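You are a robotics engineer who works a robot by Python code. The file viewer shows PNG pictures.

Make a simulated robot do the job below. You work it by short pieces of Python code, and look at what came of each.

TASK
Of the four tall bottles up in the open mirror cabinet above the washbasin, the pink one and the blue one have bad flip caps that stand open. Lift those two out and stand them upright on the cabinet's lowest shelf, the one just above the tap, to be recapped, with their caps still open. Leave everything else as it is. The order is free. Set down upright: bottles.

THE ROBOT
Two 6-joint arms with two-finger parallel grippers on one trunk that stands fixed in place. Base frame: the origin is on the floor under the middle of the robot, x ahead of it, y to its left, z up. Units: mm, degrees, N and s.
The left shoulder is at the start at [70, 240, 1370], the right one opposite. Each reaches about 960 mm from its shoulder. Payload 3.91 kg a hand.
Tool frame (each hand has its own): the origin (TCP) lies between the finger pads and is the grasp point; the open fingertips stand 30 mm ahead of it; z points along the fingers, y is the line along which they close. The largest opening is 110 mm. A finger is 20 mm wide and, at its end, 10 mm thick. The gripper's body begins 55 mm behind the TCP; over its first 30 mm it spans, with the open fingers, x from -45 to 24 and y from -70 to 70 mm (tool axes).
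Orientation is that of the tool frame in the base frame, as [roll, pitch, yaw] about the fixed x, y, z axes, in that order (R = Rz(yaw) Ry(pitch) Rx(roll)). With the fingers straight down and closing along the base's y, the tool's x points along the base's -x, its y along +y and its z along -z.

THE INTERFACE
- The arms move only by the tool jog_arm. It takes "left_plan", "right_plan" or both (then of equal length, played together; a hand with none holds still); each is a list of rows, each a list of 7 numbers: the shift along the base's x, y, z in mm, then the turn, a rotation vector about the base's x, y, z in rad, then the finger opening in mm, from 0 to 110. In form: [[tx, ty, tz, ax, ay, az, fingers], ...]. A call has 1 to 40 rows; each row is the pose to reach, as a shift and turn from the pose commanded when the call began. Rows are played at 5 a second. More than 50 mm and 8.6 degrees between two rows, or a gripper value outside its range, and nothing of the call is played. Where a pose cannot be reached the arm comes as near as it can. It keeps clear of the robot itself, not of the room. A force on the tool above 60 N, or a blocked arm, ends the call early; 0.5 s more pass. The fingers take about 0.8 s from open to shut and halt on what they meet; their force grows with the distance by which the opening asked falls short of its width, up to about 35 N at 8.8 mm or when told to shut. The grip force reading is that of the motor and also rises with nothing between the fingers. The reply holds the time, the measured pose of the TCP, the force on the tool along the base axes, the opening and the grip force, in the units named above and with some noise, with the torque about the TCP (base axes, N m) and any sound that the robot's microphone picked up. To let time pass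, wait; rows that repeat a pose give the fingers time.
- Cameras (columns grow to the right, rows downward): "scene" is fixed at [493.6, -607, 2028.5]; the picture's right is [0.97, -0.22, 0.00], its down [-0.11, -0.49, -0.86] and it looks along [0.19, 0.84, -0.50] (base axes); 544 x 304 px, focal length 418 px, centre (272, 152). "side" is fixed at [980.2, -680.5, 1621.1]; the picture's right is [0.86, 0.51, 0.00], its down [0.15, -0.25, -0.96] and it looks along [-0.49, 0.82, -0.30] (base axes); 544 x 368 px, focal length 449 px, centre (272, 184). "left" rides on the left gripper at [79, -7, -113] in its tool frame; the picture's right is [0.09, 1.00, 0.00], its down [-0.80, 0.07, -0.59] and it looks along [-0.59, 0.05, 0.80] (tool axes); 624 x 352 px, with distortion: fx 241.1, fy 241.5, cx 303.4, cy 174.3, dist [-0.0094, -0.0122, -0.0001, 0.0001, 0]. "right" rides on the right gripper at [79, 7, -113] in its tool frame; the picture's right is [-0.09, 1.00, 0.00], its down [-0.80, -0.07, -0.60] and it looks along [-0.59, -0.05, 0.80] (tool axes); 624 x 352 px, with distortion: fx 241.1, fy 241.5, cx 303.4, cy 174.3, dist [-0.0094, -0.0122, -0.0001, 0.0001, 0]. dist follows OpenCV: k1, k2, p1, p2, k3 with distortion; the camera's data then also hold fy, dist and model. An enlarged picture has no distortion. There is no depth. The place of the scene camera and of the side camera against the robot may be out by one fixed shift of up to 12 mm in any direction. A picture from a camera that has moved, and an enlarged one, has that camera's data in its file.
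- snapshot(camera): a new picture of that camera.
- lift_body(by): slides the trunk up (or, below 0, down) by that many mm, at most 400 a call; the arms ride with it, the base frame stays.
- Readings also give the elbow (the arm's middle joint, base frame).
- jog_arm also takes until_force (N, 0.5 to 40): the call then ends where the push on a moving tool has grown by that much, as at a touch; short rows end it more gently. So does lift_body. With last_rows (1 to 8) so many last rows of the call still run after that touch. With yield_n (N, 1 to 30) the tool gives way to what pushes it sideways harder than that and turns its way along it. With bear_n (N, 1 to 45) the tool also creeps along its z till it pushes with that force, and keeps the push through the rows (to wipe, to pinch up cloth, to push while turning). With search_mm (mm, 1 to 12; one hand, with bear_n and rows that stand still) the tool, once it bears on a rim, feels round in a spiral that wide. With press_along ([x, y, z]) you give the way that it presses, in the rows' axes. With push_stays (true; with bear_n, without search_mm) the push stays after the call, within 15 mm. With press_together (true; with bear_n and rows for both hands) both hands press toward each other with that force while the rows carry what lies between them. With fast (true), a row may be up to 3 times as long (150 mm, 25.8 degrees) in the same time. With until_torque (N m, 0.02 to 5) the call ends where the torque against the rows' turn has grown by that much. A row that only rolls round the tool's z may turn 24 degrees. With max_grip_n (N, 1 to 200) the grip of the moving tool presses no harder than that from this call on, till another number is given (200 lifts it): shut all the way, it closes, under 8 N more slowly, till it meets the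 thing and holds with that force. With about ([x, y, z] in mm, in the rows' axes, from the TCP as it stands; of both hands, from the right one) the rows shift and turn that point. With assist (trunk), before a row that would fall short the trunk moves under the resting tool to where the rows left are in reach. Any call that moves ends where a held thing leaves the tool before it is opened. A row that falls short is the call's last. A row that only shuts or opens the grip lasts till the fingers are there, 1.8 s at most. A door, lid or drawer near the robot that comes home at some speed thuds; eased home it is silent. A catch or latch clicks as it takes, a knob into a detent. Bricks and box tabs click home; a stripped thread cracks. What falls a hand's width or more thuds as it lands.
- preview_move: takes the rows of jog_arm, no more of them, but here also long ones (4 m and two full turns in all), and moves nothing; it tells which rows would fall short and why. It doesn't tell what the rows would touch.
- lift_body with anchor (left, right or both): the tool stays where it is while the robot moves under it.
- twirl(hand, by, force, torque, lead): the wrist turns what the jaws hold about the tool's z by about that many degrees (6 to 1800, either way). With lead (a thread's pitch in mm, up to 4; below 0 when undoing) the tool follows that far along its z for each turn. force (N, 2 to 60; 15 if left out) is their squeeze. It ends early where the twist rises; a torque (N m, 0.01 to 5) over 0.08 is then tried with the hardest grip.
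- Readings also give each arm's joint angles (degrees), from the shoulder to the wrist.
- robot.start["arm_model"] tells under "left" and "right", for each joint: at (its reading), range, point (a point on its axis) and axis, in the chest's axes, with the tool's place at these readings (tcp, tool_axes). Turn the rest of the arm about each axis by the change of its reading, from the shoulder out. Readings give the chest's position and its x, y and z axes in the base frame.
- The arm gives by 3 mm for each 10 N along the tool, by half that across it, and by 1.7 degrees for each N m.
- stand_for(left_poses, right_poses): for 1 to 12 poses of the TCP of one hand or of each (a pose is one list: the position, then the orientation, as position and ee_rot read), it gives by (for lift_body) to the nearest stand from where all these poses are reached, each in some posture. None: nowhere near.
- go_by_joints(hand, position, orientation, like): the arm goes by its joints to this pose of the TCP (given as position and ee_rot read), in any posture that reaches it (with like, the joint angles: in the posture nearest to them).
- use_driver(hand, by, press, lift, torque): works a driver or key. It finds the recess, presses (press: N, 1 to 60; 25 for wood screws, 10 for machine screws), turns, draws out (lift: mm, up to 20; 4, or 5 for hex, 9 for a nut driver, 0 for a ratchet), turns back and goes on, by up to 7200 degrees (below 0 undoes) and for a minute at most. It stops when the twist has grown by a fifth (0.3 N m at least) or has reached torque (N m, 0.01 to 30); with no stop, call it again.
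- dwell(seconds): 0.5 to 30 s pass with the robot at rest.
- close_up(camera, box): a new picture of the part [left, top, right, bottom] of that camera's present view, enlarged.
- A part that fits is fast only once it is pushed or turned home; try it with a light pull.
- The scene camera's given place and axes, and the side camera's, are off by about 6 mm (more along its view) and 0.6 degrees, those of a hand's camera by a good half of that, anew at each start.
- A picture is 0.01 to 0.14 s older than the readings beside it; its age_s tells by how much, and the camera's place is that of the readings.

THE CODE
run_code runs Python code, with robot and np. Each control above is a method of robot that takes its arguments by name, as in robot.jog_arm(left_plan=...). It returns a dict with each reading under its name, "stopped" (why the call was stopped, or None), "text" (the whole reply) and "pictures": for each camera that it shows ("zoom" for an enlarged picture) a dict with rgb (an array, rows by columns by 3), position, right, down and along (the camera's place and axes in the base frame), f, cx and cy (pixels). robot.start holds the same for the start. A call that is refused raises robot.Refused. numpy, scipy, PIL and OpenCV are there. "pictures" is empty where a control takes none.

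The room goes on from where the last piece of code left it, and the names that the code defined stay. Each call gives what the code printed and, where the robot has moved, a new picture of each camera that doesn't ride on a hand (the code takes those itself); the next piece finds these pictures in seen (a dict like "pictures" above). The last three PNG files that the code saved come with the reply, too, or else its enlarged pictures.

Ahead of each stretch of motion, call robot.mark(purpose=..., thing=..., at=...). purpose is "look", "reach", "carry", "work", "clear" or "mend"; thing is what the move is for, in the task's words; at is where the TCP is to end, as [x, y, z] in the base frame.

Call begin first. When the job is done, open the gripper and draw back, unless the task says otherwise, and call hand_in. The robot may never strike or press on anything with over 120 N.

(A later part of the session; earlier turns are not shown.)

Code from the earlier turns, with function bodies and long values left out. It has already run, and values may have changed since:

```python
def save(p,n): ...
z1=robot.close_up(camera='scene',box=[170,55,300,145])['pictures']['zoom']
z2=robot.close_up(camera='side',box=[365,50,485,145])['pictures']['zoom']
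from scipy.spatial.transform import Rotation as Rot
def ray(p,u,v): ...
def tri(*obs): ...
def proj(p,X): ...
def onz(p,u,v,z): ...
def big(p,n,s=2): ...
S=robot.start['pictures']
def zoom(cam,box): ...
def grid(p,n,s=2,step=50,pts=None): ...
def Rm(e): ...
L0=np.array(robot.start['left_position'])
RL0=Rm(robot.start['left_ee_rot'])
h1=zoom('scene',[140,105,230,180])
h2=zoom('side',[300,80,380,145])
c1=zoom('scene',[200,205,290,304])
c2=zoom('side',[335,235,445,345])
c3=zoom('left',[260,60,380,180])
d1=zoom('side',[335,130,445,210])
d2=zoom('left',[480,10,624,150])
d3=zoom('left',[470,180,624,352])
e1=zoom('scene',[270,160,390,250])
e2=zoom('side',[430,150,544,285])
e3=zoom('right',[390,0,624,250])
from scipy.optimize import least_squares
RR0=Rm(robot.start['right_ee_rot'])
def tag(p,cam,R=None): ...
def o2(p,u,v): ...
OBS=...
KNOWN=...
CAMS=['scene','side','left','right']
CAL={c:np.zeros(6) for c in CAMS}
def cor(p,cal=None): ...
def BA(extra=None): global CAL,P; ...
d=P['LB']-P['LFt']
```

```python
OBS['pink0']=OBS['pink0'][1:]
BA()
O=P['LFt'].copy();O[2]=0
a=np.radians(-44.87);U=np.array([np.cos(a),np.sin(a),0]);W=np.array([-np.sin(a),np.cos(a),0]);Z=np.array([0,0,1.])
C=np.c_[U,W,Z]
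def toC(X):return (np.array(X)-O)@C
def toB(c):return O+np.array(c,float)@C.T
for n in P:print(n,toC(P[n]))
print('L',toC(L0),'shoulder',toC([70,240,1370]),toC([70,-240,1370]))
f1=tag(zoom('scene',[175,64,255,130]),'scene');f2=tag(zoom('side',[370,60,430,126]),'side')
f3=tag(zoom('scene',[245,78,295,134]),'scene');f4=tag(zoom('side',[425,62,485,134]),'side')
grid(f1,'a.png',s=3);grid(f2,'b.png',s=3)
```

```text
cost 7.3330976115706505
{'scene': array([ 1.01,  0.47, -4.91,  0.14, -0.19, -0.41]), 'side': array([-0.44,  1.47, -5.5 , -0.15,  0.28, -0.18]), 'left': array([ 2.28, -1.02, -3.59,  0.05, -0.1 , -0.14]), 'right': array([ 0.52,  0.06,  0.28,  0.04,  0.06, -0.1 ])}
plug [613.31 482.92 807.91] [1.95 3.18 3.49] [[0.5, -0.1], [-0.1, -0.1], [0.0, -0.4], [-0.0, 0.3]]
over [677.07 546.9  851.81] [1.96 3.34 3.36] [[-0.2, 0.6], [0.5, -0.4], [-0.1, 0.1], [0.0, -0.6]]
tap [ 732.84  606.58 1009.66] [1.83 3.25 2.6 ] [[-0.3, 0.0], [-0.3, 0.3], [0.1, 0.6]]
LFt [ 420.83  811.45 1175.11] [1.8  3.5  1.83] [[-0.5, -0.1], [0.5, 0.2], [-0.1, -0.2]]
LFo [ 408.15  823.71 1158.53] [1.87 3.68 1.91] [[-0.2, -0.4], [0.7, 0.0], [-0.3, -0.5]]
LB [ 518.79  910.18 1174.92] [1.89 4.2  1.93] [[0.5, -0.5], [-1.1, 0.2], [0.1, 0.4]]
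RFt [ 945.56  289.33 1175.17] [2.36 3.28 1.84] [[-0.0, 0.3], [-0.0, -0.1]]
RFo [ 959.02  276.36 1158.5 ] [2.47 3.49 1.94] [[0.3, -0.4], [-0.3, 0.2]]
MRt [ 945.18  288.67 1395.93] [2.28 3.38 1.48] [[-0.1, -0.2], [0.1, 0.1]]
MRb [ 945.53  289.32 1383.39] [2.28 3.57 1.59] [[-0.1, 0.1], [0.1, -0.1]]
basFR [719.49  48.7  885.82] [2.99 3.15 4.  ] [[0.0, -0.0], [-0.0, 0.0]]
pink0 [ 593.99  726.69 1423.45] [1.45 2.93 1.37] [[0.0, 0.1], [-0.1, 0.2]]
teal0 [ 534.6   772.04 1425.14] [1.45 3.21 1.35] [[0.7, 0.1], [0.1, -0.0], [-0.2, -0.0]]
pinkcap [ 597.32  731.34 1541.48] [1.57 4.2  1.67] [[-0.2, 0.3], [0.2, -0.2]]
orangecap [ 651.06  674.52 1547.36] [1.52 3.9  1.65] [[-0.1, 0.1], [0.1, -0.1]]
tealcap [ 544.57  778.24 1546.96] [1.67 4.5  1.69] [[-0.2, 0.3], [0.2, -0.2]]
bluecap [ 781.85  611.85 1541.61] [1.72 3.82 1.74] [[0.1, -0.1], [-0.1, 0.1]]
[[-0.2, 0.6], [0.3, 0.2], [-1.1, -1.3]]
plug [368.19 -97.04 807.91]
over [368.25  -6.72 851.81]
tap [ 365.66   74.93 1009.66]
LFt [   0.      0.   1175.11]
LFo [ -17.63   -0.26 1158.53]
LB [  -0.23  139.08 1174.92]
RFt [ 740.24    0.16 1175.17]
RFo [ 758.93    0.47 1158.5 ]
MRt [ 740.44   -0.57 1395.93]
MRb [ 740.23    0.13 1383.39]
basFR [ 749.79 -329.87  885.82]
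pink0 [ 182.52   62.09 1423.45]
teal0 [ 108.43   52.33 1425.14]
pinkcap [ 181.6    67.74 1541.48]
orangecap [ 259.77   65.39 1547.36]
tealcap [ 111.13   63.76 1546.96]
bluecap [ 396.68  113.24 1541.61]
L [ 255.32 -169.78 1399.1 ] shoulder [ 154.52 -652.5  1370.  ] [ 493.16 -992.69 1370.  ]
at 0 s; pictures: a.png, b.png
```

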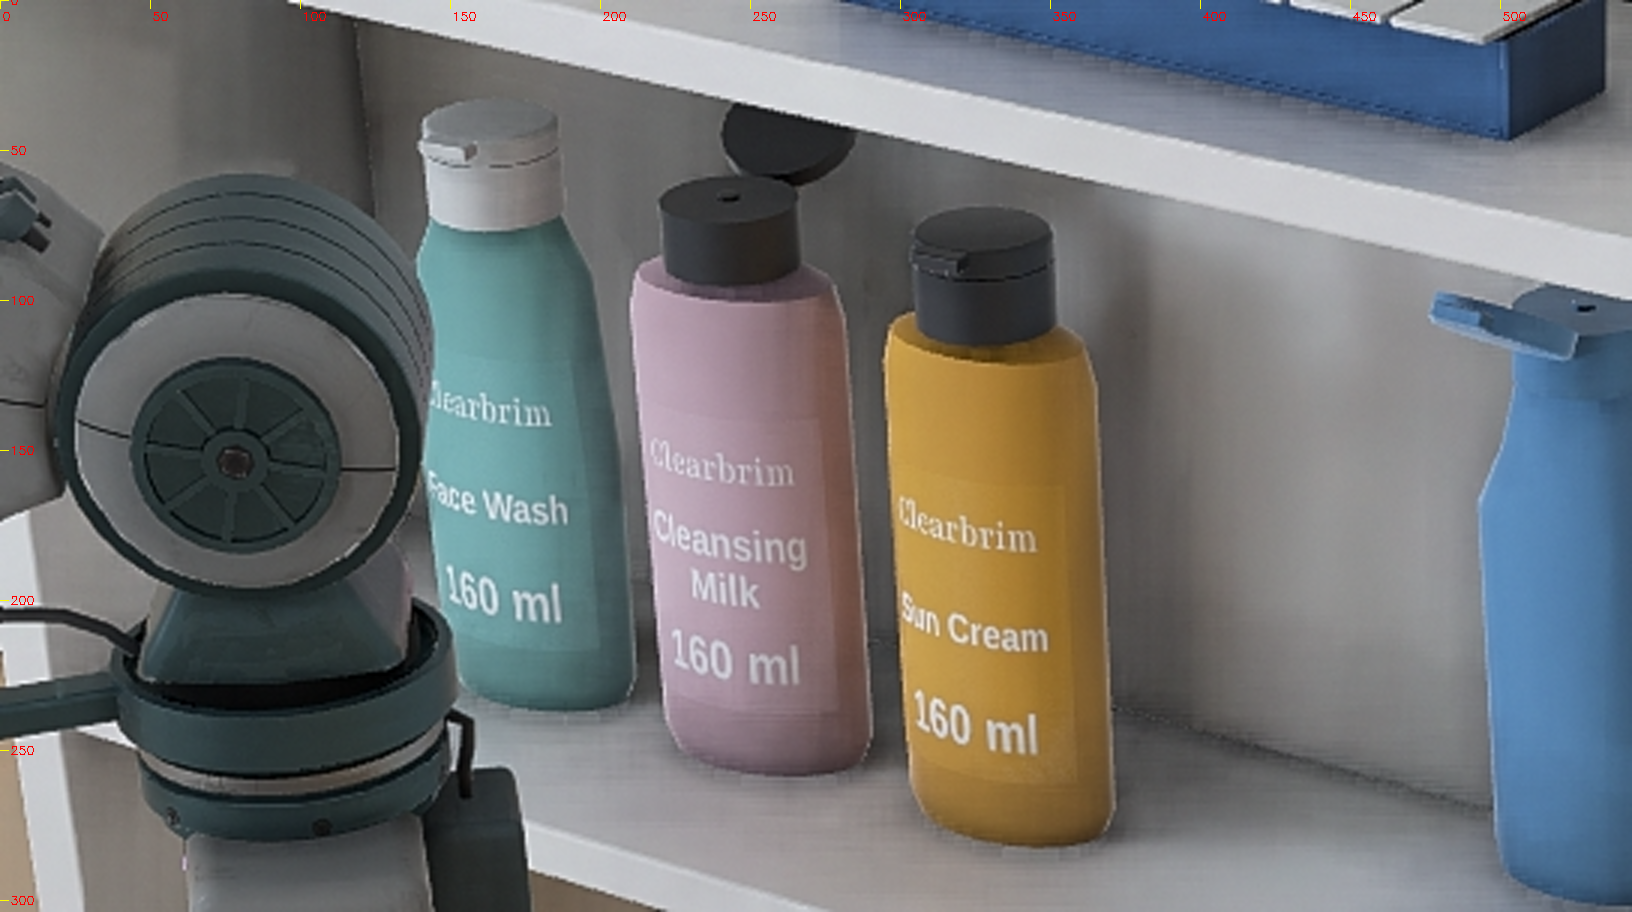

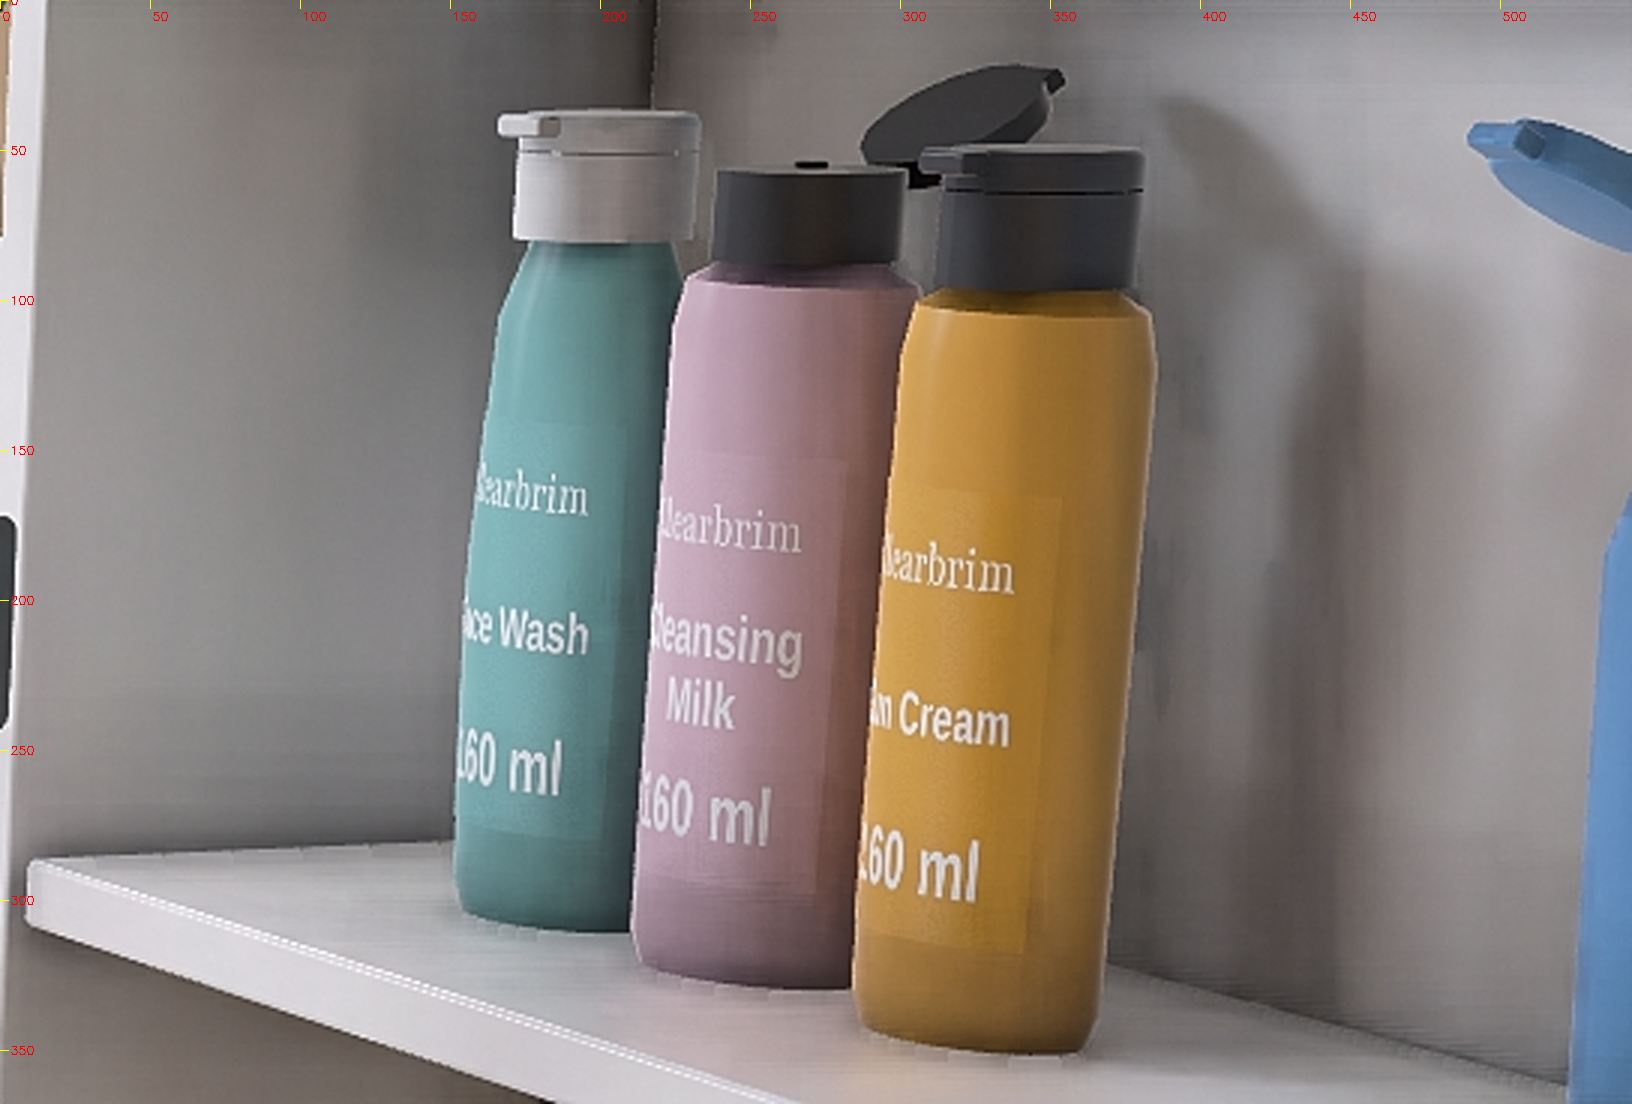

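```python
grid(f3,'a.png',s=3);grid(f4,'b.png',s=3)
```

```text
at 0 s; pictures: a.png, b.png
```

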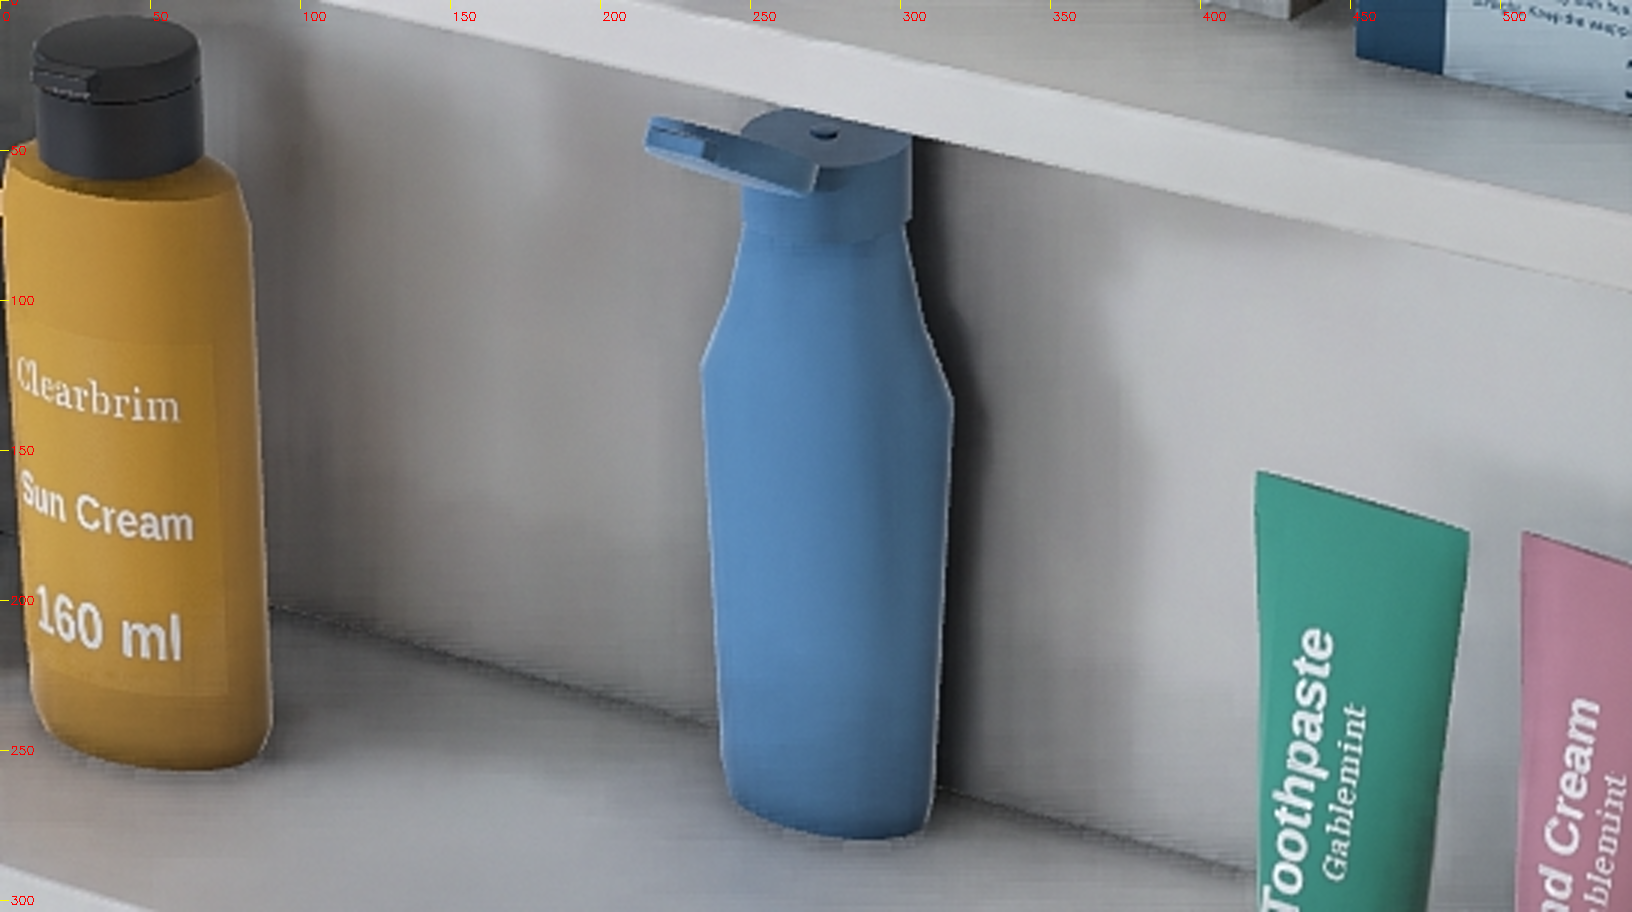

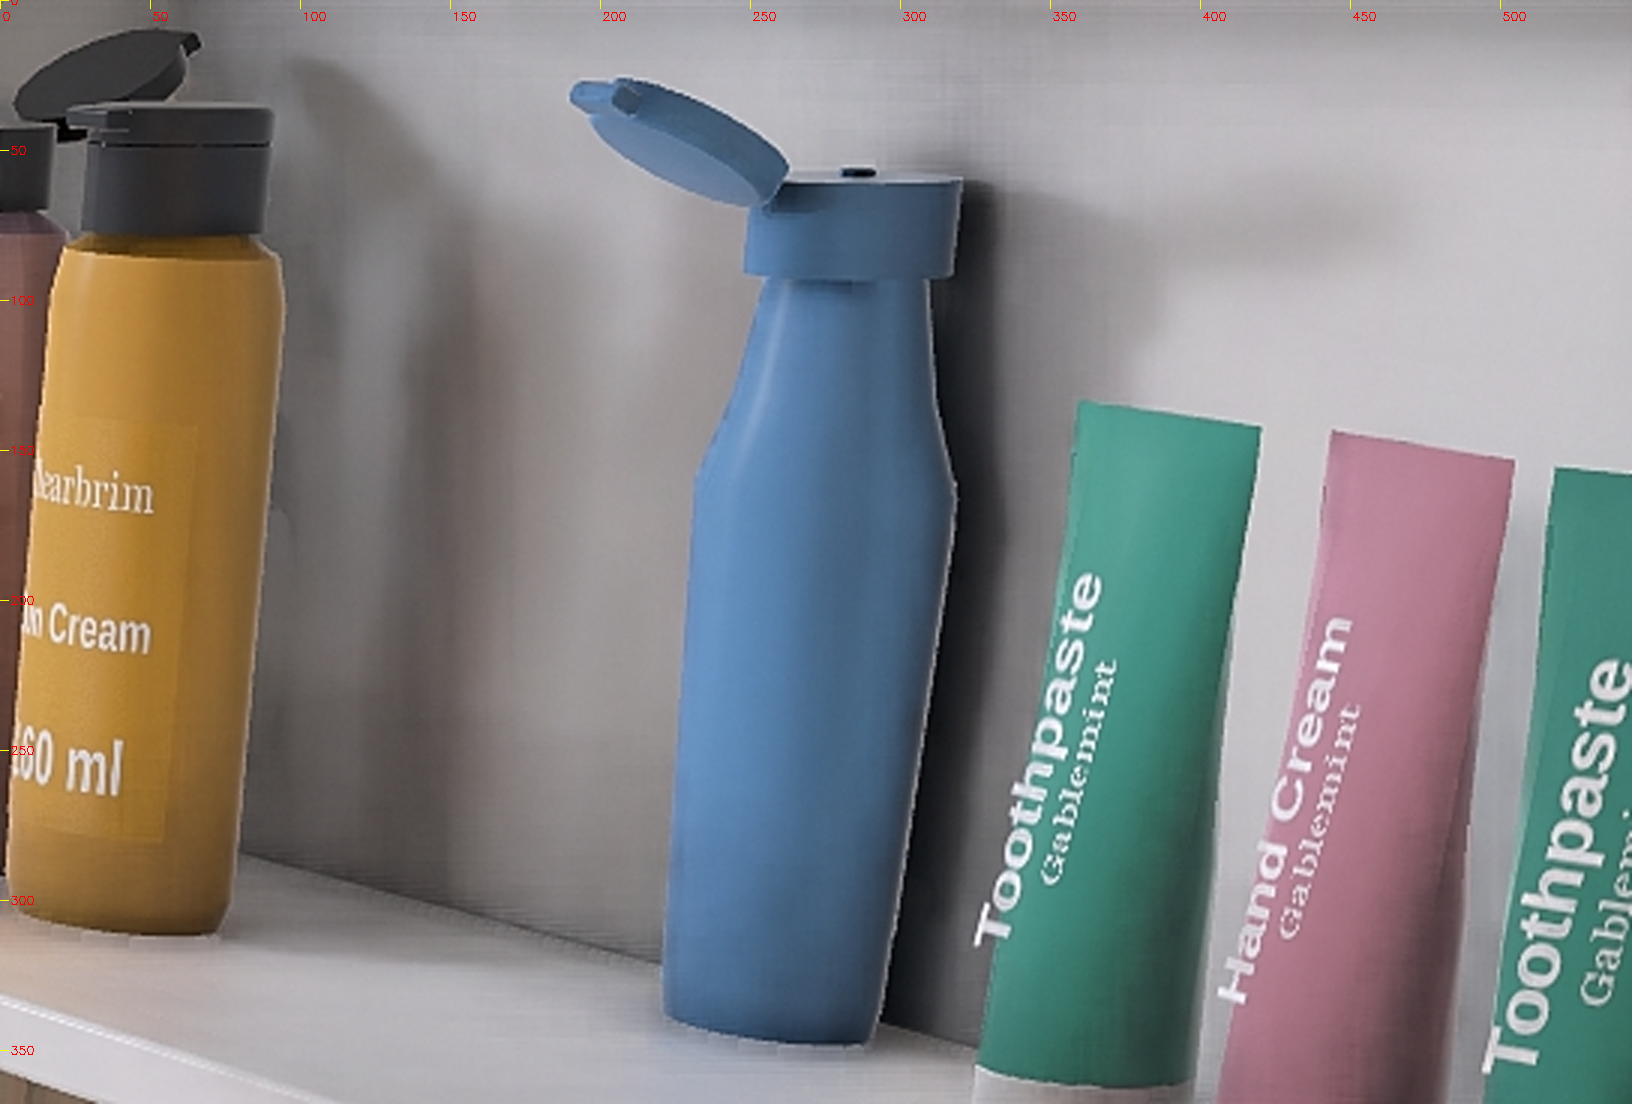

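```python
def o3(p,u,v):return (p,(u+.5)/3-.5,(v+.5)/3-.5)
def T(*obs):
    X,e=tri(*[(cor(p),u,v) for p,u,v in obs]);return toC(X),e
def rayC(ob):
    p,u,v=ob;o,d=ray(cor(p),u,v);return toC(o),d@C
def onC(ob,ax,val):
    o,d=rayC(ob);return o+d*(val-o[ax])/d[ax]
def side_d(ob,c):
    o,d=rayC(ob);n=np.array([d[1],-d[0]]);n/=np.linalg.norm(n);t=(np.array(c[:2])-o[:2])@d[:2]/(d[:2]@d[:2])
    return round(float((o[:2]-c[:2])@n),1),round(float(np.degrees(np.arctan2(n[1],n[0]))),1),round(float(o[2]+t*d[2]),1)
pk=T(o3(f1,729,197),o3(f2,812,163));print('pink nozzle',pk)
bl=T(o3(f3,823,131),o3(f4,858,171),o3(f1,1585,307));print('blue nozzle',bl)
og=T(o3(f1,982,230),o3(f2,1044,150),o3(f3,117,45),o3(f4,182,106));print('orange',og)
tl=T(o3(f1,490,121),o3(f2,609,113));print('teal',tl)
print('blue flap tip',T(o3(f3,674,140),o3(f4,593,95)))
print('orange tab',T(o3(f1,929,266),o3(f2,938,162)),'teal tab',T(o3(f1,441,152),o3(f2,519,126)))
print('pink flap tip',onC(o3(f2,1055,75),0,178))
print('back panel',onC(o3(f3,500,667),2,1397),onC(o3(f4,500,922),2,1397),onC(o3(f1,1300,758),2,1397),onC(o2(d3,1200,252),2,1397))
print('mid shelf left top/bot',onC(o3(f2,30,860),1,0),onC(o3(f2,28,925),1,0), onC(o2(d3,700,124),1,0),onC(o2(d3,700,62),1,0))
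print('upper shelf bottom/top',onC(o3(f3,1000,153),1,0),onC(o3(f3,1000,88),1,0),onC((z2,300,12),1,0))
for n,c,obs in [('pink',pk[0],[o3(f1,645,500),o3(f1,859,500),o3(f2,650,650),o3(f1,662,215),o3(f1,798,215),o3(f1,659,700),o3(f1,873,700)]),
  ('orange',og[0],[o3(f1,895,550),o3(f1,1106,550),o3(f2,877,650),o3(f2,1134,650)]),
  ('teal',tl[0],[o3(f1,429,480),o3(f1,621,480),o3(f1,635,640),o3(f1,592,280),o3(f2,462,650)]),
  ('blue',bl[0],[o3(f3,701,370),o3(f3,953,400),o3(f3,712,580),o3(f3,945,580),o3(f3,722,750),o3(f3,937,770),o3(f4,694,490),o3(f4,957,490),o3(f4,676,750),o3(f4,921,750)])]:
    print(n,[side_d(ob,c) for ob in obs])
print('pink hand',side_d(o2(d3,750,510),pk[0]),'teal hand',side_d(o2(d3,850,480),tl[0]),side_d(o2(d3,1150,318),tl[0]))
print('pump',T(o2(h1,1011,346),o2(d1,793,209)),'cup',T(o2(h1,843,368),o2(d1,622,248)))
print('shampoo',T(o2(e1,325,129),o2(e2,636,224)),'lotion',T(o2(e1,384,169),o2(e2,664,254)))
pm=T(o2(h1,1011,346),o2(d1,793,209))[0];print(side_d(o2(d1,875,450),pm),side_d(o2(d1,672,450),pm))
cu=T(o2(h1,843,368),o2(d1,622,248))[0];print(side_d(o2(d1,503,250),cu))
print('toothpaste',T(o3(f3,1256,471),o3(f4,1079,401)))
```

```text
pink nozzle (array([ 183.54,   65.99, 1541.76]), [0.5, 0.5])
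blue nozzle (array([ 395.57,  113.33, 1541.84]), [0.8, 1.2, 0.7])
orange (array([ 258.93,   66.84, 1547.65]), [0.4, 0.4, 0.6, 0.5])
teal (array([ 110.6 ,   64.33, 1547.64]), [0.4, 0.4])
blue flap tip (array([ 393.11,   62.62, 1556.  ]), [0.1, 0.1])
orange tab (array([ 258.89,   46.45, 1545.73]), [0.7, 0.7]) teal tab (array([ 111.38,   45.25, 1545.61]), [0.4, 0.4])
pink flap tip [ 178.    117.77 1556.57]
back panel [ 304.32  128.83 1397.  ] [ 294.56  128.55 1397.  ] [ 302.17  128.52 1397.  ] [  35.52  127.64 1397.  ]
mid shelf left top/bot [   7.38    0.   1394.94] [   7.91    0.   1381.57] [ 122.67    0.   1395.92] [ 112.88    0.   1383.67]
upper shelf bottom/top [ 500.36    0.   1595.95] [ 500.17    0.   1607.68] [ 445.38    0.   1594.9 ]
pink [(-26.4, 41.6, 1464.8), (25.8, 39.4, 1461.5), (-22.0, 60.9, 1454.2), (-16.5, 41.2, 1537.8), (15.8, 39.8, 1536.0), (-27.2, 41.6, 1410.8), (26.0, 39.4, 1407.1)]
orange [(-25.2, 39.0, 1467.8), (25.3, 36.8, 1465.5), (-20.7, 59.3, 1462.2), (22.4, 57.6, 1463.4)]
teal [(-24.0, 43.8, 1454.7), (23.7, 41.8, 1450.9), (23.6, 41.8, 1406.5), (20.9, 41.9, 1504.8), (-20.6, 62.3, 1446.5)]
blue [(-24.9, 32.8, 1491.5), (25.2, 30.5, 1485.2), (-23.1, 32.7, 1445.8), (24.0, 30.5, 1445.9), (-21.3, 32.6, 1407.6), (22.8, 30.6, 1403.1), (-19.9, 54.5, 1488.3), (22.4, 52.6, 1489.7), (-18.3, 54.4, 1443.1), (21.6, 52.7, 1445.0)]
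pink hand (-28.7, 9.4, 1442.6) teal hand (25.9, 12.7, 1439.0) (-28.1, 22.7, 1429.4)
pump (array([ 307.35,   71.86, 1311.11]), [0.4, 0.4]) cup (array([ 221.94,   62.6 , 1278.92]), [0.4, 0.4])
shampoo (array([ 530.87,   62.47, 1263.94]), [0.2, 0.2]) lotion (array([ 570.89,   47.23, 1263.89]), [0.2, 0.2])
(32.2, 55.9, 1234.2) (-30.4, 58.5, 1228.7)
(-38.9, 61.0, 1276.3)
toothpaste (array([ 516.43,   68.64, 1515.15]), [0.7, 0.7])
at 0 s; pictures: none, as the robot has not moved
```

```python
AM=robot.start['arm_model']['left']
chest=np.array(robot.start['chest position']);CA=np.array(robot.start['chest axes']).T
def FK(q,dz=0,pts=False):
    R=np.eye(3);t=np.zeros(3);out=[]
    for i in range(7):
        p=np.array(AM['point'][i]);out.append(chest+[0,0,dz]+CA@(R@p+t))
        ax=np.array(AM['axis'][i]);Ri=Rot.from_rotvec(ax*np.radians(q[i]-AM['at'][i])).as_matrix()
        t=R@(p-Ri@p)+t;R=R@Ri
    X=chest+[0,0,dz]+CA@(R@np.array(AM['tcp'])+t);Rt=CA@R@np.array(AM['tool_axes']).T
    return (X,Rt,np.array(out)) if pts else (X,Rt)
idx=[0,1,3,4,5,6];rg=np.array(AM['range'])[idx]
def IK(X,R,q0,dz=0):
    def full(x):q=np.zeros(7);q[idx]=x;return q
    def f(x):
        a,b=FK(full(x),dz);return np.r_[a-X,300*Rot.from_matrix(b@R.T).as_rotvec()]
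    s=least_squares(f,np.clip(np.array(q0)[idx],rg[:,0]+.01,rg[:,1]-.01),bounds=(rg[:,0],rg[:,1]))
    return full(s.x),np.linalg.norm(s.fun)
def ori(pitch=0,yaw=0,camup=False):
    z=W.copy();x=Z if camup else -Z;y=np.cross(z,x)
    return Rot.from_rotvec(Z*np.radians(yaw)).as_matrix()@Rot.from_rotvec(-U*np.radians(pitch)).as_matrix()@np.c_[x,y,z]
print(ori(10))
q0=np.array(robot.start['left_joint angles']);print(FK(q0))
rng=np.random.default_rng(0)
for n,c in [('pre pink',[183,-70,1485]),('pink',[183,52,1485]),('blue',[396,95,1480]),('put pink',[92,52,1264]),('pre put pink',[92,-90,1280]),('put blue',[428,55,1259])]:
  for cu_ in (False,True):
    sols=[]
    for k in range(14):
        qq=np.zeros(7);qq[idx]=rng.uniform(rg[:,0],rg[:,1])
        if k<6:qq[:4]=q0[:4]
        q,e=IK(toB(c),ori(10,0,cu_),qq)
        if e<1 and not any(np.abs(q-s).max()<2 for s in sols):sols.append(q)
    print(n,cu_)
    for s in sols:print('   ',s.round(0),toC(FK(s,pts=True)[2][3]).round(0))
# finger shape in tool frame
def intool(ob,ax,val,X=L0,R=RL0):
    p,u,v=ob;o,d=ray(cor(p),u,v);o=R.T@(o-X);d=R.T@d;return o+d*(val-o[ax])/d[ax]
for uv in [(438,250),(412,249),(385,287),(360,291),(288,382),(772,276),(795,278),(820,319),(842,325),(915,427)]:print(uv,intool(o2(S['left'],*uv),0,10))
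print('cam body',[intool(o2(h1,*uv),1,-20).round(0) for uv in [(178,93),(222,52),(278,103),(233,151)]],'cable',intool(o2(h1,218,38),1,-7))
print('box',[intool(o2(h1,*uv),1,-20).round(0) for uv in [(622,238),(614,150)]])
print('step',intool(o2(h2,368,545),1,-70),intool(o2(h2,368,363),1,-70))
```

```text
[[-0.12 -0.71  0.69]
 [-0.12  0.71  0.7 ]
 [-0.98 -0.   -0.17]]
(array([ 478.34,  510.2 , 1401.68]), array([[-1., -0.,  0.],
       [-0.,  1., -0.],
       [-0., -0., -1.]]))
pre pink False
pre pink True
pink False
    [  -2.  115.    0.   98. -147.   52.  -91.] [ -89. -371. 1544.]
    [ -2. 115.   0.  98.  33. -52.  89.] [ -89. -371. 1543.]
    [ 44.  65.   0.  98.  15. -75.  35.] [ -12. -294. 1259.]
pink True
    [  -2.  115.    0.   98. -147.   52.   89.] [ -89. -371. 1543.]
    [ -2. 115.   0.  98.  33. -52. -91.] [ -89. -371. 1543.]
    [  44.   65.    0.   98.   15.  -75. -144.] [ -12. -294. 1259.]
blue False
    [  65.   26.    0.   77.  161.   70. -158.] [ 267. -282. 1235.]
    [ 65.  26.   0.  77. -19. -70.  22.] [ 267. -282. 1235.]
blue True
    [  65.   27.    0.   77.  -19.  -70. -158.] [ 267. -282. 1235.]
    [ 65.  26.   0.  77. 161.  70.  22.] [ 267. -282. 1235.]
put pink False
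put pink True
pre put pink False
pre put pink True
put blue False
    [ 40.  23.   0.  86. -29. -61.  39.] [ 228. -357. 1094.]
put blue True
    [ 40.  23.   0.  86. 151.  61.  39.] [ 228. -357. 1094.]
    [  40.   23.    0.   86.  -29.  -61. -141.] [ 227. -357. 1094.]
(438, 250) [ 10.   -54.49  23.73]
(412, 249) [ 10.   -62.3   22.93]
(385, 287) [ 10.   -61.79  -1.14]
(360, 291) [ 10.   -67.25  -4.2 ]
(288, 382) [ 10.   -66.69 -41.52]
(772, 276) [10.   53.44 25.41]
(795, 278) [10.   61.24 25.41]
(820, 319) [10.   60.68  0.49]
(842, 325) [10.   66.34 -1.83]
(915, 427) [ 10.    66.82 -42.01]
cam body [array([  98.,  -20., -134.]), array([  82.,  -20., -148.]), array([  66.,  -20., -127.]), array([  84.,  -20., -111.])] cable [  83.49   -7.   -147.32]
box [array([-44., -20., -62.]), array([-45., -20., -97.])]
step [ -0.65 -70.     0.75] [  0.65 -70.   -42.93]
at 0 s; pictures: none, as the robot has not moved
```

```python
from scipy.spatial.transform import Slerp
from scipy.interpolate import PchipInterpolator
fl=T(o3(f1,789,137),o3(f2,955,117));print('flap c',fl,np.degrees(np.arctan2(-(fl[0]-pk[0])[0],(fl[0]-pk[0])[1])))
print('Milk',T(o3(f1,726,588),o3(f2,700,705),o2(d3,590,548)))
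print('C of Cleansing',T(o3(f1,661,527),o2(d3,760,595)),'g',T(o3(f1,799,548),o3(f2,793,650)))
print('1 of 160',T(o3(f1,678,647),o2(d3,598,430)),'l',T(o3(f1,795,665),o3(f2,766,818),o2(d3,447,478)))
def ease(n):
    t=np.arange(1,n+1)/n;return t*t*(3-2*t)
def seg(X0,R0_,g0,X1,R1,g1,n):
    s=ease(n);sl=Slerp([0,1],Rot.from_matrix([R0_,R1]))
    return [(X0+(X1-X0)*k,sl(k).as_matrix(),g0+(g1-g0)*k) for k in s]
def spline(keys):
    # keys: (row index,u,w,z,pitch,yaw,grip)
    k=np.array(keys,float);t=np.r_[k[0,0]-1,k[:,0],k[-1,0]+1];v=np.vstack([k[0,1:],k[:,1:],k[-1,1:]])
    f=PchipInterpolator(t,v);return [(toB(r[:3]),ori(r[3],r[4]),r[5]) for r in f(np.arange(k[0,0]+1,k[-1,0]+1))]
def sim(path,q,dz=0,show=True):
    for X,R,g in path:
        q,e=IK(X,R,q,dz)
        if show:print(toC(X).round(0),q.round(0),round(e,1),'elbow',toC(FK(q,dz,pts=True)[2][3]).round(0))
    return q
def rows(path,X0,R0_):
    return [[*map(float,X-X0),*map(float,Rot.from_matrix(R@R0_.T).as_rotvec()),float(g)] for X,R,g in path]
p1=seg(L0,RL0,110,toB([190,-15,1497]),ori(10,5),66,18)
q=sim(p1,q0);print()
q=sim(spline([(0,190,-15,1497,10,5,66),(3,184,52,1490,10,5,66)]),q);print()
q=sim(spline([(0,184,52,1490,10,5,0),(1,184,50,1500,10,5,0),(3,191,-30,1502,10,7,0),(5,195,-85,1490,10,17,0),(7,185,-92,1390,10,22,0),(9,160,-85,1295,10,23,0),(11,125,-20,1283,10,23,0),(13,95,50,1278,10,22,0)]),q)
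```

```text
flap c (array([ 179.82,   95.5 , 1548.3 ]), [1.7, 1.7]) 7.166060193522049
Milk (array([ 185.09,   51.07, 1445.47]), [0.3, 0.2, 0.4])
C of Cleansing (array([ 166.09,   50.75, 1457.69]), [0.4, 0.4]) g (array([ 202.82,   58.94, 1457.03]), [0.0, 0.0])
1 of 160 (array([ 168.78,   50.31, 1425.96]), [0.2, 0.2]) l (array([ 200.58,   57.11, 1426.03]), [0.2, 0.3, 0.1])
[ 255. -168. 1400.] [ -7. 135.   0.  98. 133. -77.   6.] 0.0 elbow [ -11. -407. 1654.]
[ 253. -164. 1402.] [ -6. 134.   0.  98. 132. -76.   8.] 0.0 elbow [ -17. -408. 1652.]
[ 250. -158. 1406.] [ -5. 133.   0.  99. 129. -74.  10.] 0.0 elbow [ -26. -411. 1648.]
[ 247. -150. 1411.] [ -3. 132.   0. 100. 125. -72.  14.] 0.0 elbow [ -38. -413. 1643.]
[ 243. -141. 1418.] [ -1. 130.   0. 101. 120. -70.  19.] 0.0 elbow [ -50. -415. 1635.]
[ 238. -130. 1424.] [  2. 128.   0. 102. 113. -68.  24.] 0.0 elbow [ -64. -417. 1626.]
[ 233. -118. 1432.] [  4. 126.   0. 104. 106. -66.  30.] 0.0 elbow [ -77. -417. 1614.]
[ 228. -105. 1440.] [  6. 124.   0. 105.  98. -65.  37.] 0.0 elbow [ -89. -416. 1601.]
[ 223.  -92. 1448.] [  8. 122.   0. 107.  89. -64.  44.] 0.0 elbow [ -99. -413. 1587.]
[ 217.  -80. 1456.] [  9. 120.   0. 108.  80. -64.  51.] 0.0 elbow [-106. -409. 1573.]
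[ 212.  -67. 1464.] [ 10. 118.   0. 109.  70. -64.  58.] 0.0 elbow [-112. -404. 1561.]
[ 207.  -55. 1472.] [ 10. 116.   0. 110.  62. -65.  65.] 0.0 elbow [-114. -399. 1550.]
[ 202.  -44. 1479.] [  9. 115.   0. 110.  54. -65.  71.] 0.0 elbow [-114. -395. 1544.]
[ 198.  -35. 1485.] [  8. 114.   0. 110.  47. -66.  77.] 0.0 elbow [-113. -391. 1540.]
[ 195.  -26. 1490.] [  7. 114.   0. 110.  42. -66.  82.] 0.0 elbow [-110. -388. 1540.]
[ 192.  -20. 1494.] [  6. 114.   0. 109.  38. -67.  86.] 0.0 elbow [-107. -386. 1541.]
[ 191.  -16. 1496.] [  5. 115.   0. 109.  35. -67.  89.] 0.0 elbow [-105. -385. 1542.]
[ 190.  -15. 1497.] [  5. 115.   0. 109.  34. -67.  89.] 0.0 elbow [-104. -384. 1543.]

[ 188.    2. 1495.] [  2. 116.   0. 106.  34. -64.  91.] 0.0 elbow [ -96. -382. 1551.]
[ 186.   35. 1492.] [ -3. 119.   0. 100.  35. -58.  93.] 0.0 elbow [ -78. -376. 1566.]
[ 184.   52. 1490.] [ -6. 120.   0.  97.  35. -55.  95.] 0.0 elbow [ -67. -372. 1573.]

[ 184.   50. 1500.] [ -5. 121.   0.  97.  36. -55.  94.] 0.0 elbow [ -66. -375. 1578.]
[ 187.   17. 1502.] [ -1. 119.   0. 103.  36. -61.  92.] 0.0 elbow [ -84. -382. 1567.]
[ 191.  -30. 1502.] [  5. 117.   0. 111.  36. -70.  91.] 0.0 elbow [-101. -390. 1555.]
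[ 194.  -64. 1499.] [  4. 120.   0. 116.  38. -78.  97.] 0.0 elbow [ -93. -398. 1576.]
[ 195.  -85. 1490.] [  1. 125.   0. 119.  41. -84. 104.] 0.0 elbow [ -72. -404. 1605.]
[ 192.  -90. 1450.] [ -3. 123.   0. 121.  38. -89. 109.] 0.0 elbow [ -66. -386. 1592.]
[ 185.  -92. 1390.] [ -9. 118.   0. 123.  31. -94. 114.] 0.0 elbow [ -67. -360. 1555.]
[ 174.  -90. 1333.] [-15. 111.   0. 124.  24. -97. 116.] 0.0 elbow [ -75. -342. 1509.]
[ 160.  -85. 1295.] [-16. 104.   0. 123.  16. -98. 113.] 0.0 elbow [ -94. -337. 1457.]
[ 143.  -59. 1287.] [ -8.  90.   0. 119.   7. -96.  98.] 0.8 elbow [-121. -348. 1367.]
[ 125.  -20. 1283.] [ -9.  90.   0. 112.   7. -89.  98.] 1.6 elbow [-121. -348. 1367.]
[ 106.   23. 1280.] [ -3.  84.   0. 104.   3. -81.  90.] 0.0 elbow [-121. -351. 1326.]
[  95.   50. 1278.] [  2.  79.   0.  99.   1. -77.  84.] 0.0 elbow [-114. -351. 1293.]
at 0 s; pictures: none, as the robot has not moved
```

```python
cmdX=L0.copy();cmdR=RL0.copy();last=robot.start
def show(r):
    R=Rm(r['left_ee_rot']);zc=R[:,2]@C;yc=R[:,1]@C
    print('stopped',r['stopped'],'t',r['clock'],'C',toC(r['left_position']),'pitch %.1f yaw %.1f roll %.1f'%(-np.degrees(np.arcsin(zc[2])),np.degrees(np.arctan2(-zc[0],zc[1])),np.degrees(np.arcsin(yc[2]))))
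    print(' F',r['left_ft_force'],'T',r['left_torque'],'grip',r['left_grip_width'],r['left_finger_force'],'q',r['left_joint angles'],'chest',r['chest position'])
    extra=[l for l in r['text'].split('\n') if not l.startswith(('left_','right_','clock','chest','trunk'))]
    if extra:print(extra)
def play(path,**kw):
    global cmdX,cmdR,last
    r=robot.jog_arm(left_plan=rows(path,cmdX,cmdR),**kw);last=r
    if r['stopped']:cmdX=np.array(r['left_position']);cmdR=Rm(r['left_ee_rot'])
    else:cmdX,cmdR=path[-1][0].copy(),path[-1][1].copy()
    show(r);return r
def hand(box=None):
    r=robot.snapshot(camera='left') if box is None else robot.close_up(camera='left',box=box)
    p=r['pictures']['left' if box is None else 'zoom']
    return tag(p,'left',Rm(last['left_ee_rot']))
pre=toB([191.5,-10,1494])
p1=seg(L0,RL0,110,pre,ori(10,6),65,17)
print(robot.preview_move(left_plan=rows(p1,cmdX,cmdR))['text'])
robot.mark(purpose='reach',thing='pink bottle',at=pre.tolist())
play(p1)
g1=hand();g2=hand([170,60,440,215])
grid(g1,'a.png');grid(g2,'b.png')
```

```text
every row is in reach
stopped None t 4.7 C [ 189.99  -12.16 1496.9 ] pitch 10.1 yaw 6.1 roll -0.1
 F [0.5, 0.3, 0.0] T [-0.01, -0.03, 0.03] grip 67.1 0.0 q [4.2, 115.5, 0.0, 108.9, 34.8, -67.8, 90.4] chest [2.5, 1.0, 1369.6]
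["left joints allow a turn about the tool's z of: [260.0, -80.0]"]
at 5 s; pictures: scene, side, a.png, b.png
```

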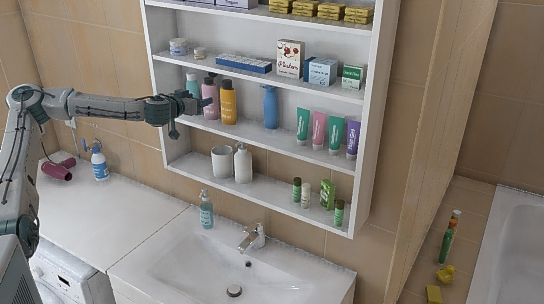

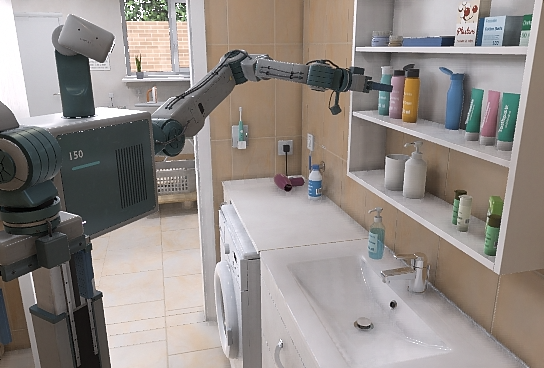

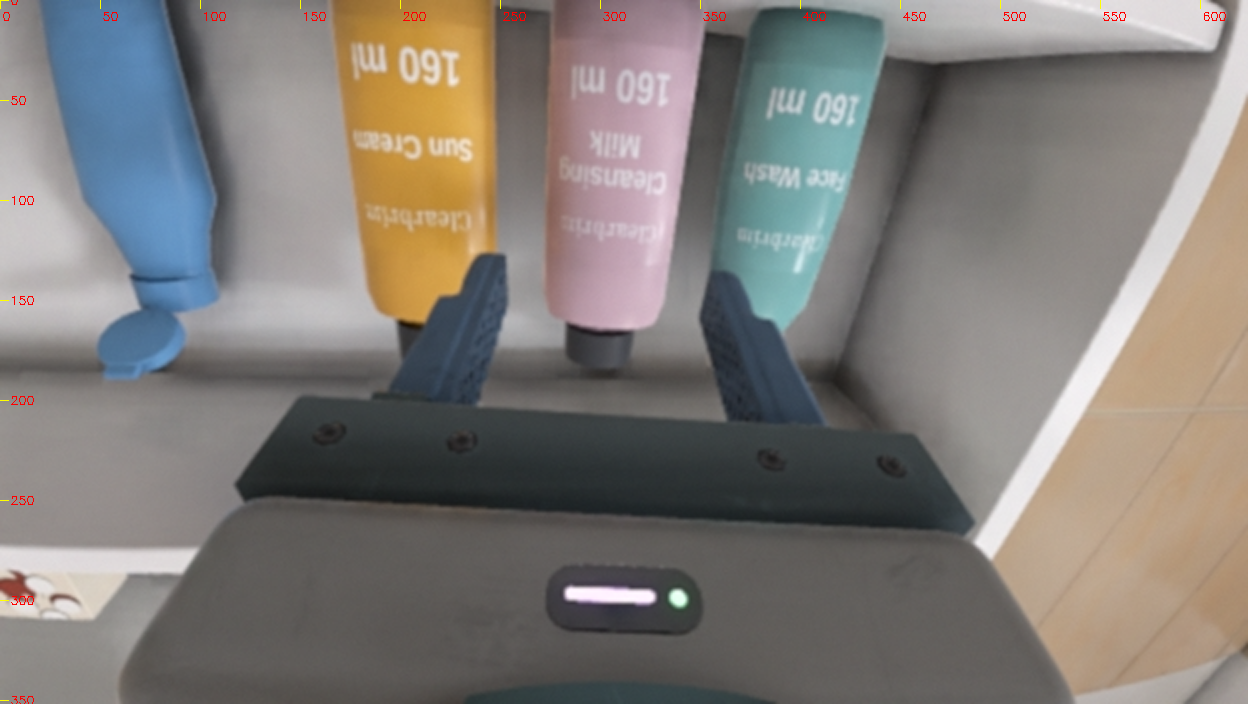

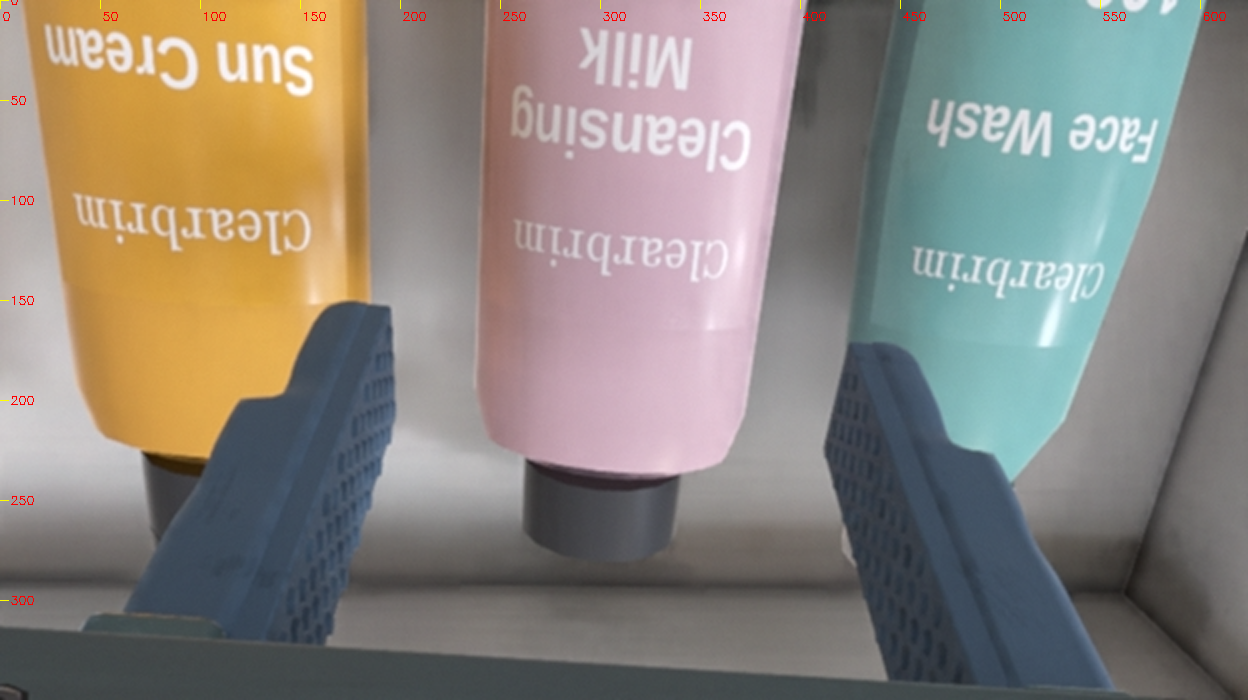

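```python
X1=np.array(last['left_position']);R1=Rm(last['left_ee_rot'])
OBS['Milk']=[o3(f1,726,588),o3(f2,700,705),o2(g2,636,60)]
OBS['C']=[o3(f1,661,527),o2(d3,760,595),o2(g2,735,145)]
OBS['g']=[o3(f1,799,548),o3(f2,793,650),o2(g2,522,112)]
OBS['pink0'].append(o2(g1,625,86));OBS['teal0'].append(o2(g1,823,107))
for k in ('pinkcap','orangecap','tealcap','bluecap'):OBS.pop(k)
OBS['pinknoz']=[o3(f1,729,197),o3(f2,812,163)];OBS['bluenoz']=[o3(f3,823,131),o3(f4,858,171),o3(f1,1585,307)]
OBS['bluetab']=[o3(f3,674,140),o3(f4,593,95),o2(g1,120,375)]
BA()
for n in ('Milk','C','g','pinknoz','bluenoz','bluetab','LFt','RFt','MRt'):print(n,toC(P[n]))
cen=toB([183.5,66,1487]);print('centre in tool',R1.T@(cen-X1))
def lat(ob,wv):
    X=toB(onC(ob,1,wv));return toC(X).round(1),(R1.T@(X-X1)).round(1)
print('orange L',lat(o2(g2,370,290),66));print('pink R',lat(o2(g2,477,300),69));print('pink L',lat(o2(g2,757,330),61));print('teal R',lat(o2(g2,849,330),61))
for uv in [(390,307),(850,343)]:print(intool(o2(g2,*uv),0,10,X1,R1))
for uv in [(395,415),(825,450)]:print(intool(o2(g2,*uv),0,-10,X1,R1))
for uv in [(292,385),(240,400),(942,430),(993,455)]:print(intool(o2(g2,*uv),0,9,X1,R1))
k1=tag(zoom('scene',[165,64,255,130]),'scene');k2=tag(zoom('side',[350,55,430,126]),'side')
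tips=[X1+R1@np.array([x,y,30]) for x in(-10,10) for y in(-43.5,-33.5,33.5,43.5)]
grid(k1,'a.png',pts=tips);grid(k2,'b.png',pts=tips)
```

```text
cost 16.866876483402283
{'scene': array([ 1.58, -5.55, -4.25,  0.29, -0.15, -0.39]), 'side': array([ 1.16, -1.07, -6.78, -0.04,  0.29, -0.15]), 'left': array([ 3.48,  0.34, -4.74, -0.05, -0.08, -0.11]), 'right': array([ 0.77,  0.11,  0.35,  0.03,  0.09, -0.13])}
plug [612.92 485.43 806.17] [1.87 2.71 3.31] [[0.4, -0.3], [-0.2, 0.1], [0.1, -0.3], [-0.0, 0.3]]
over [676.93 549.55 850.34] [1.87 2.83 3.21] [[-0.3, 0.5], [0.4, -0.2], [-0.1, 0.2], [0.0, -0.5]]
tap [ 732.99  609.15 1008.89] [1.73 2.75 2.54] [[-0.4, 0.0], [-0.3, 0.4], [0.1, 0.7]]
LFt [ 419.75  814.78 1175.35] [1.2  2.87 1.77] [[-0.5, 0.1], [0.6, 0.1], [-0.1, -0.2]]
LFo [ 407.01  827.22 1158.63] [1.27 3.   1.86] [[-0.1, -0.2], [0.8, -0.0], [-0.2, -0.5]]
LB [ 518.17  914.   1175.23] [1.31 3.52 1.86] [[0.5, -0.2], [-0.9, 0.2], [0.1, 0.3]]
RFt [ 946.56  288.58 1175.35] [2.31 3.26 1.78] [[0.1, 0.3], [-0.0, -0.2]]
RFo [ 960.05  275.7  1158.57] [2.43 3.52 1.89] [[0.4, -0.4], [-0.3, 0.2]]
MRt [ 946.34  287.83 1396.3 ] [2.22 3.31 1.43] [[-0.3, 0.0], [0.3, 0.0]]
MRb [ 946.68  288.42 1383.77] [2.23 3.48 1.55] [[-0.2, 0.3], [0.2, -0.2]]
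basFR [719.19  49.76 884.53] [2.88 2.97 3.82] [[0.0, -0.1], [-0.0, 0.2]]
pink0 [ 593.52  728.81 1424.79] [1.23 2.41 1.21] [[0.1, 0.4], [-0.3, -0.4], [-0.1, -2.8]]
teal0 [ 533.95  774.71 1426.3 ] [1.03 2.67 1.15] [[0.4, 0.4], [0.3, -0.3], [-0.2, -0.5], [-1.5, -0.6]]
Milk [ 587.75  718.91 1446.79] [1.09 2.39 1.11] [[-0.6, -0.0], [0.1, -1.2], [-0.2, -0.5]]
C [ 574.65  733.22 1459.17] [1.23 2.62 1.07] [[0.2, -0.9], [-0.9, 0.3], [1.4, 0.1]]
g [ 606.2   712.19 1457.61] [1.15 2.28 1.12] [[-0.1, 1.1], [0.4, 0.4], [0.2, 0.6]]
pinknoz [ 597.43  731.11 1543.2 ] [1.3  3.1  1.31] [[0.1, -0.2], [-0.1, 0.1]]
bluenoz [ 782.13  613.95 1543.28] [1.69 2.85 1.5 ] [[1.1, -0.2], [-0.7, 0.8], [-0.1, -1.0]]
bluetab [ 744.28  579.92 1557.03] [1.57 1.98 1.37] [[-0.4, 0.4], [0.5, -0.1], [0.0, 0.4]]
[[0.6, 1.7], [0.2, 1.1], [-1.4, 0.0]]
Milk [ 183.59   52.18 1446.79]
C [ 164.21   53.07 1459.17]
g [ 201.4    60.43 1457.61]
pinknoz [ 181.84   67.65 1543.2 ]
bluenoz [ 395.39  114.93 1543.28]
bluetab [ 392.58   64.11 1557.03]
LFt [  -3.11    1.6  1175.35]
RFt [ 741.48    0.34 1175.35]
MRt [ 741.85   -0.35 1396.3 ]
centre in tool [-4.   -1.81 78.93]
orange L (array([ 228.1,   66. , 1491.9]), array([ -7.9, -46.2,  73.4]))
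pink R (array([ 208. ,   69. , 1493.5]), array([-10.5, -26.5,  78.2]))
pink L (array([ 153.5,   61. , 1494.2]), array([-10.8,  28.5,  75.9]))
teal R (array([ 134.8,   61. , 1493.2]), array([-10.2,  47.1,  78. ]))
[ 10.   -34.76  30.92]
[10.   34.62 31.45]
[-10.   -34.99  33.01]
[-10.    35.04  32.35]
[  9.   -43.76   8.01]
[  9.   -49.2    3.31]
[ 9.   43.75  9.43]
[ 9.   49.33  3.96]
at 5 s; pictures: a.png, b.png
```

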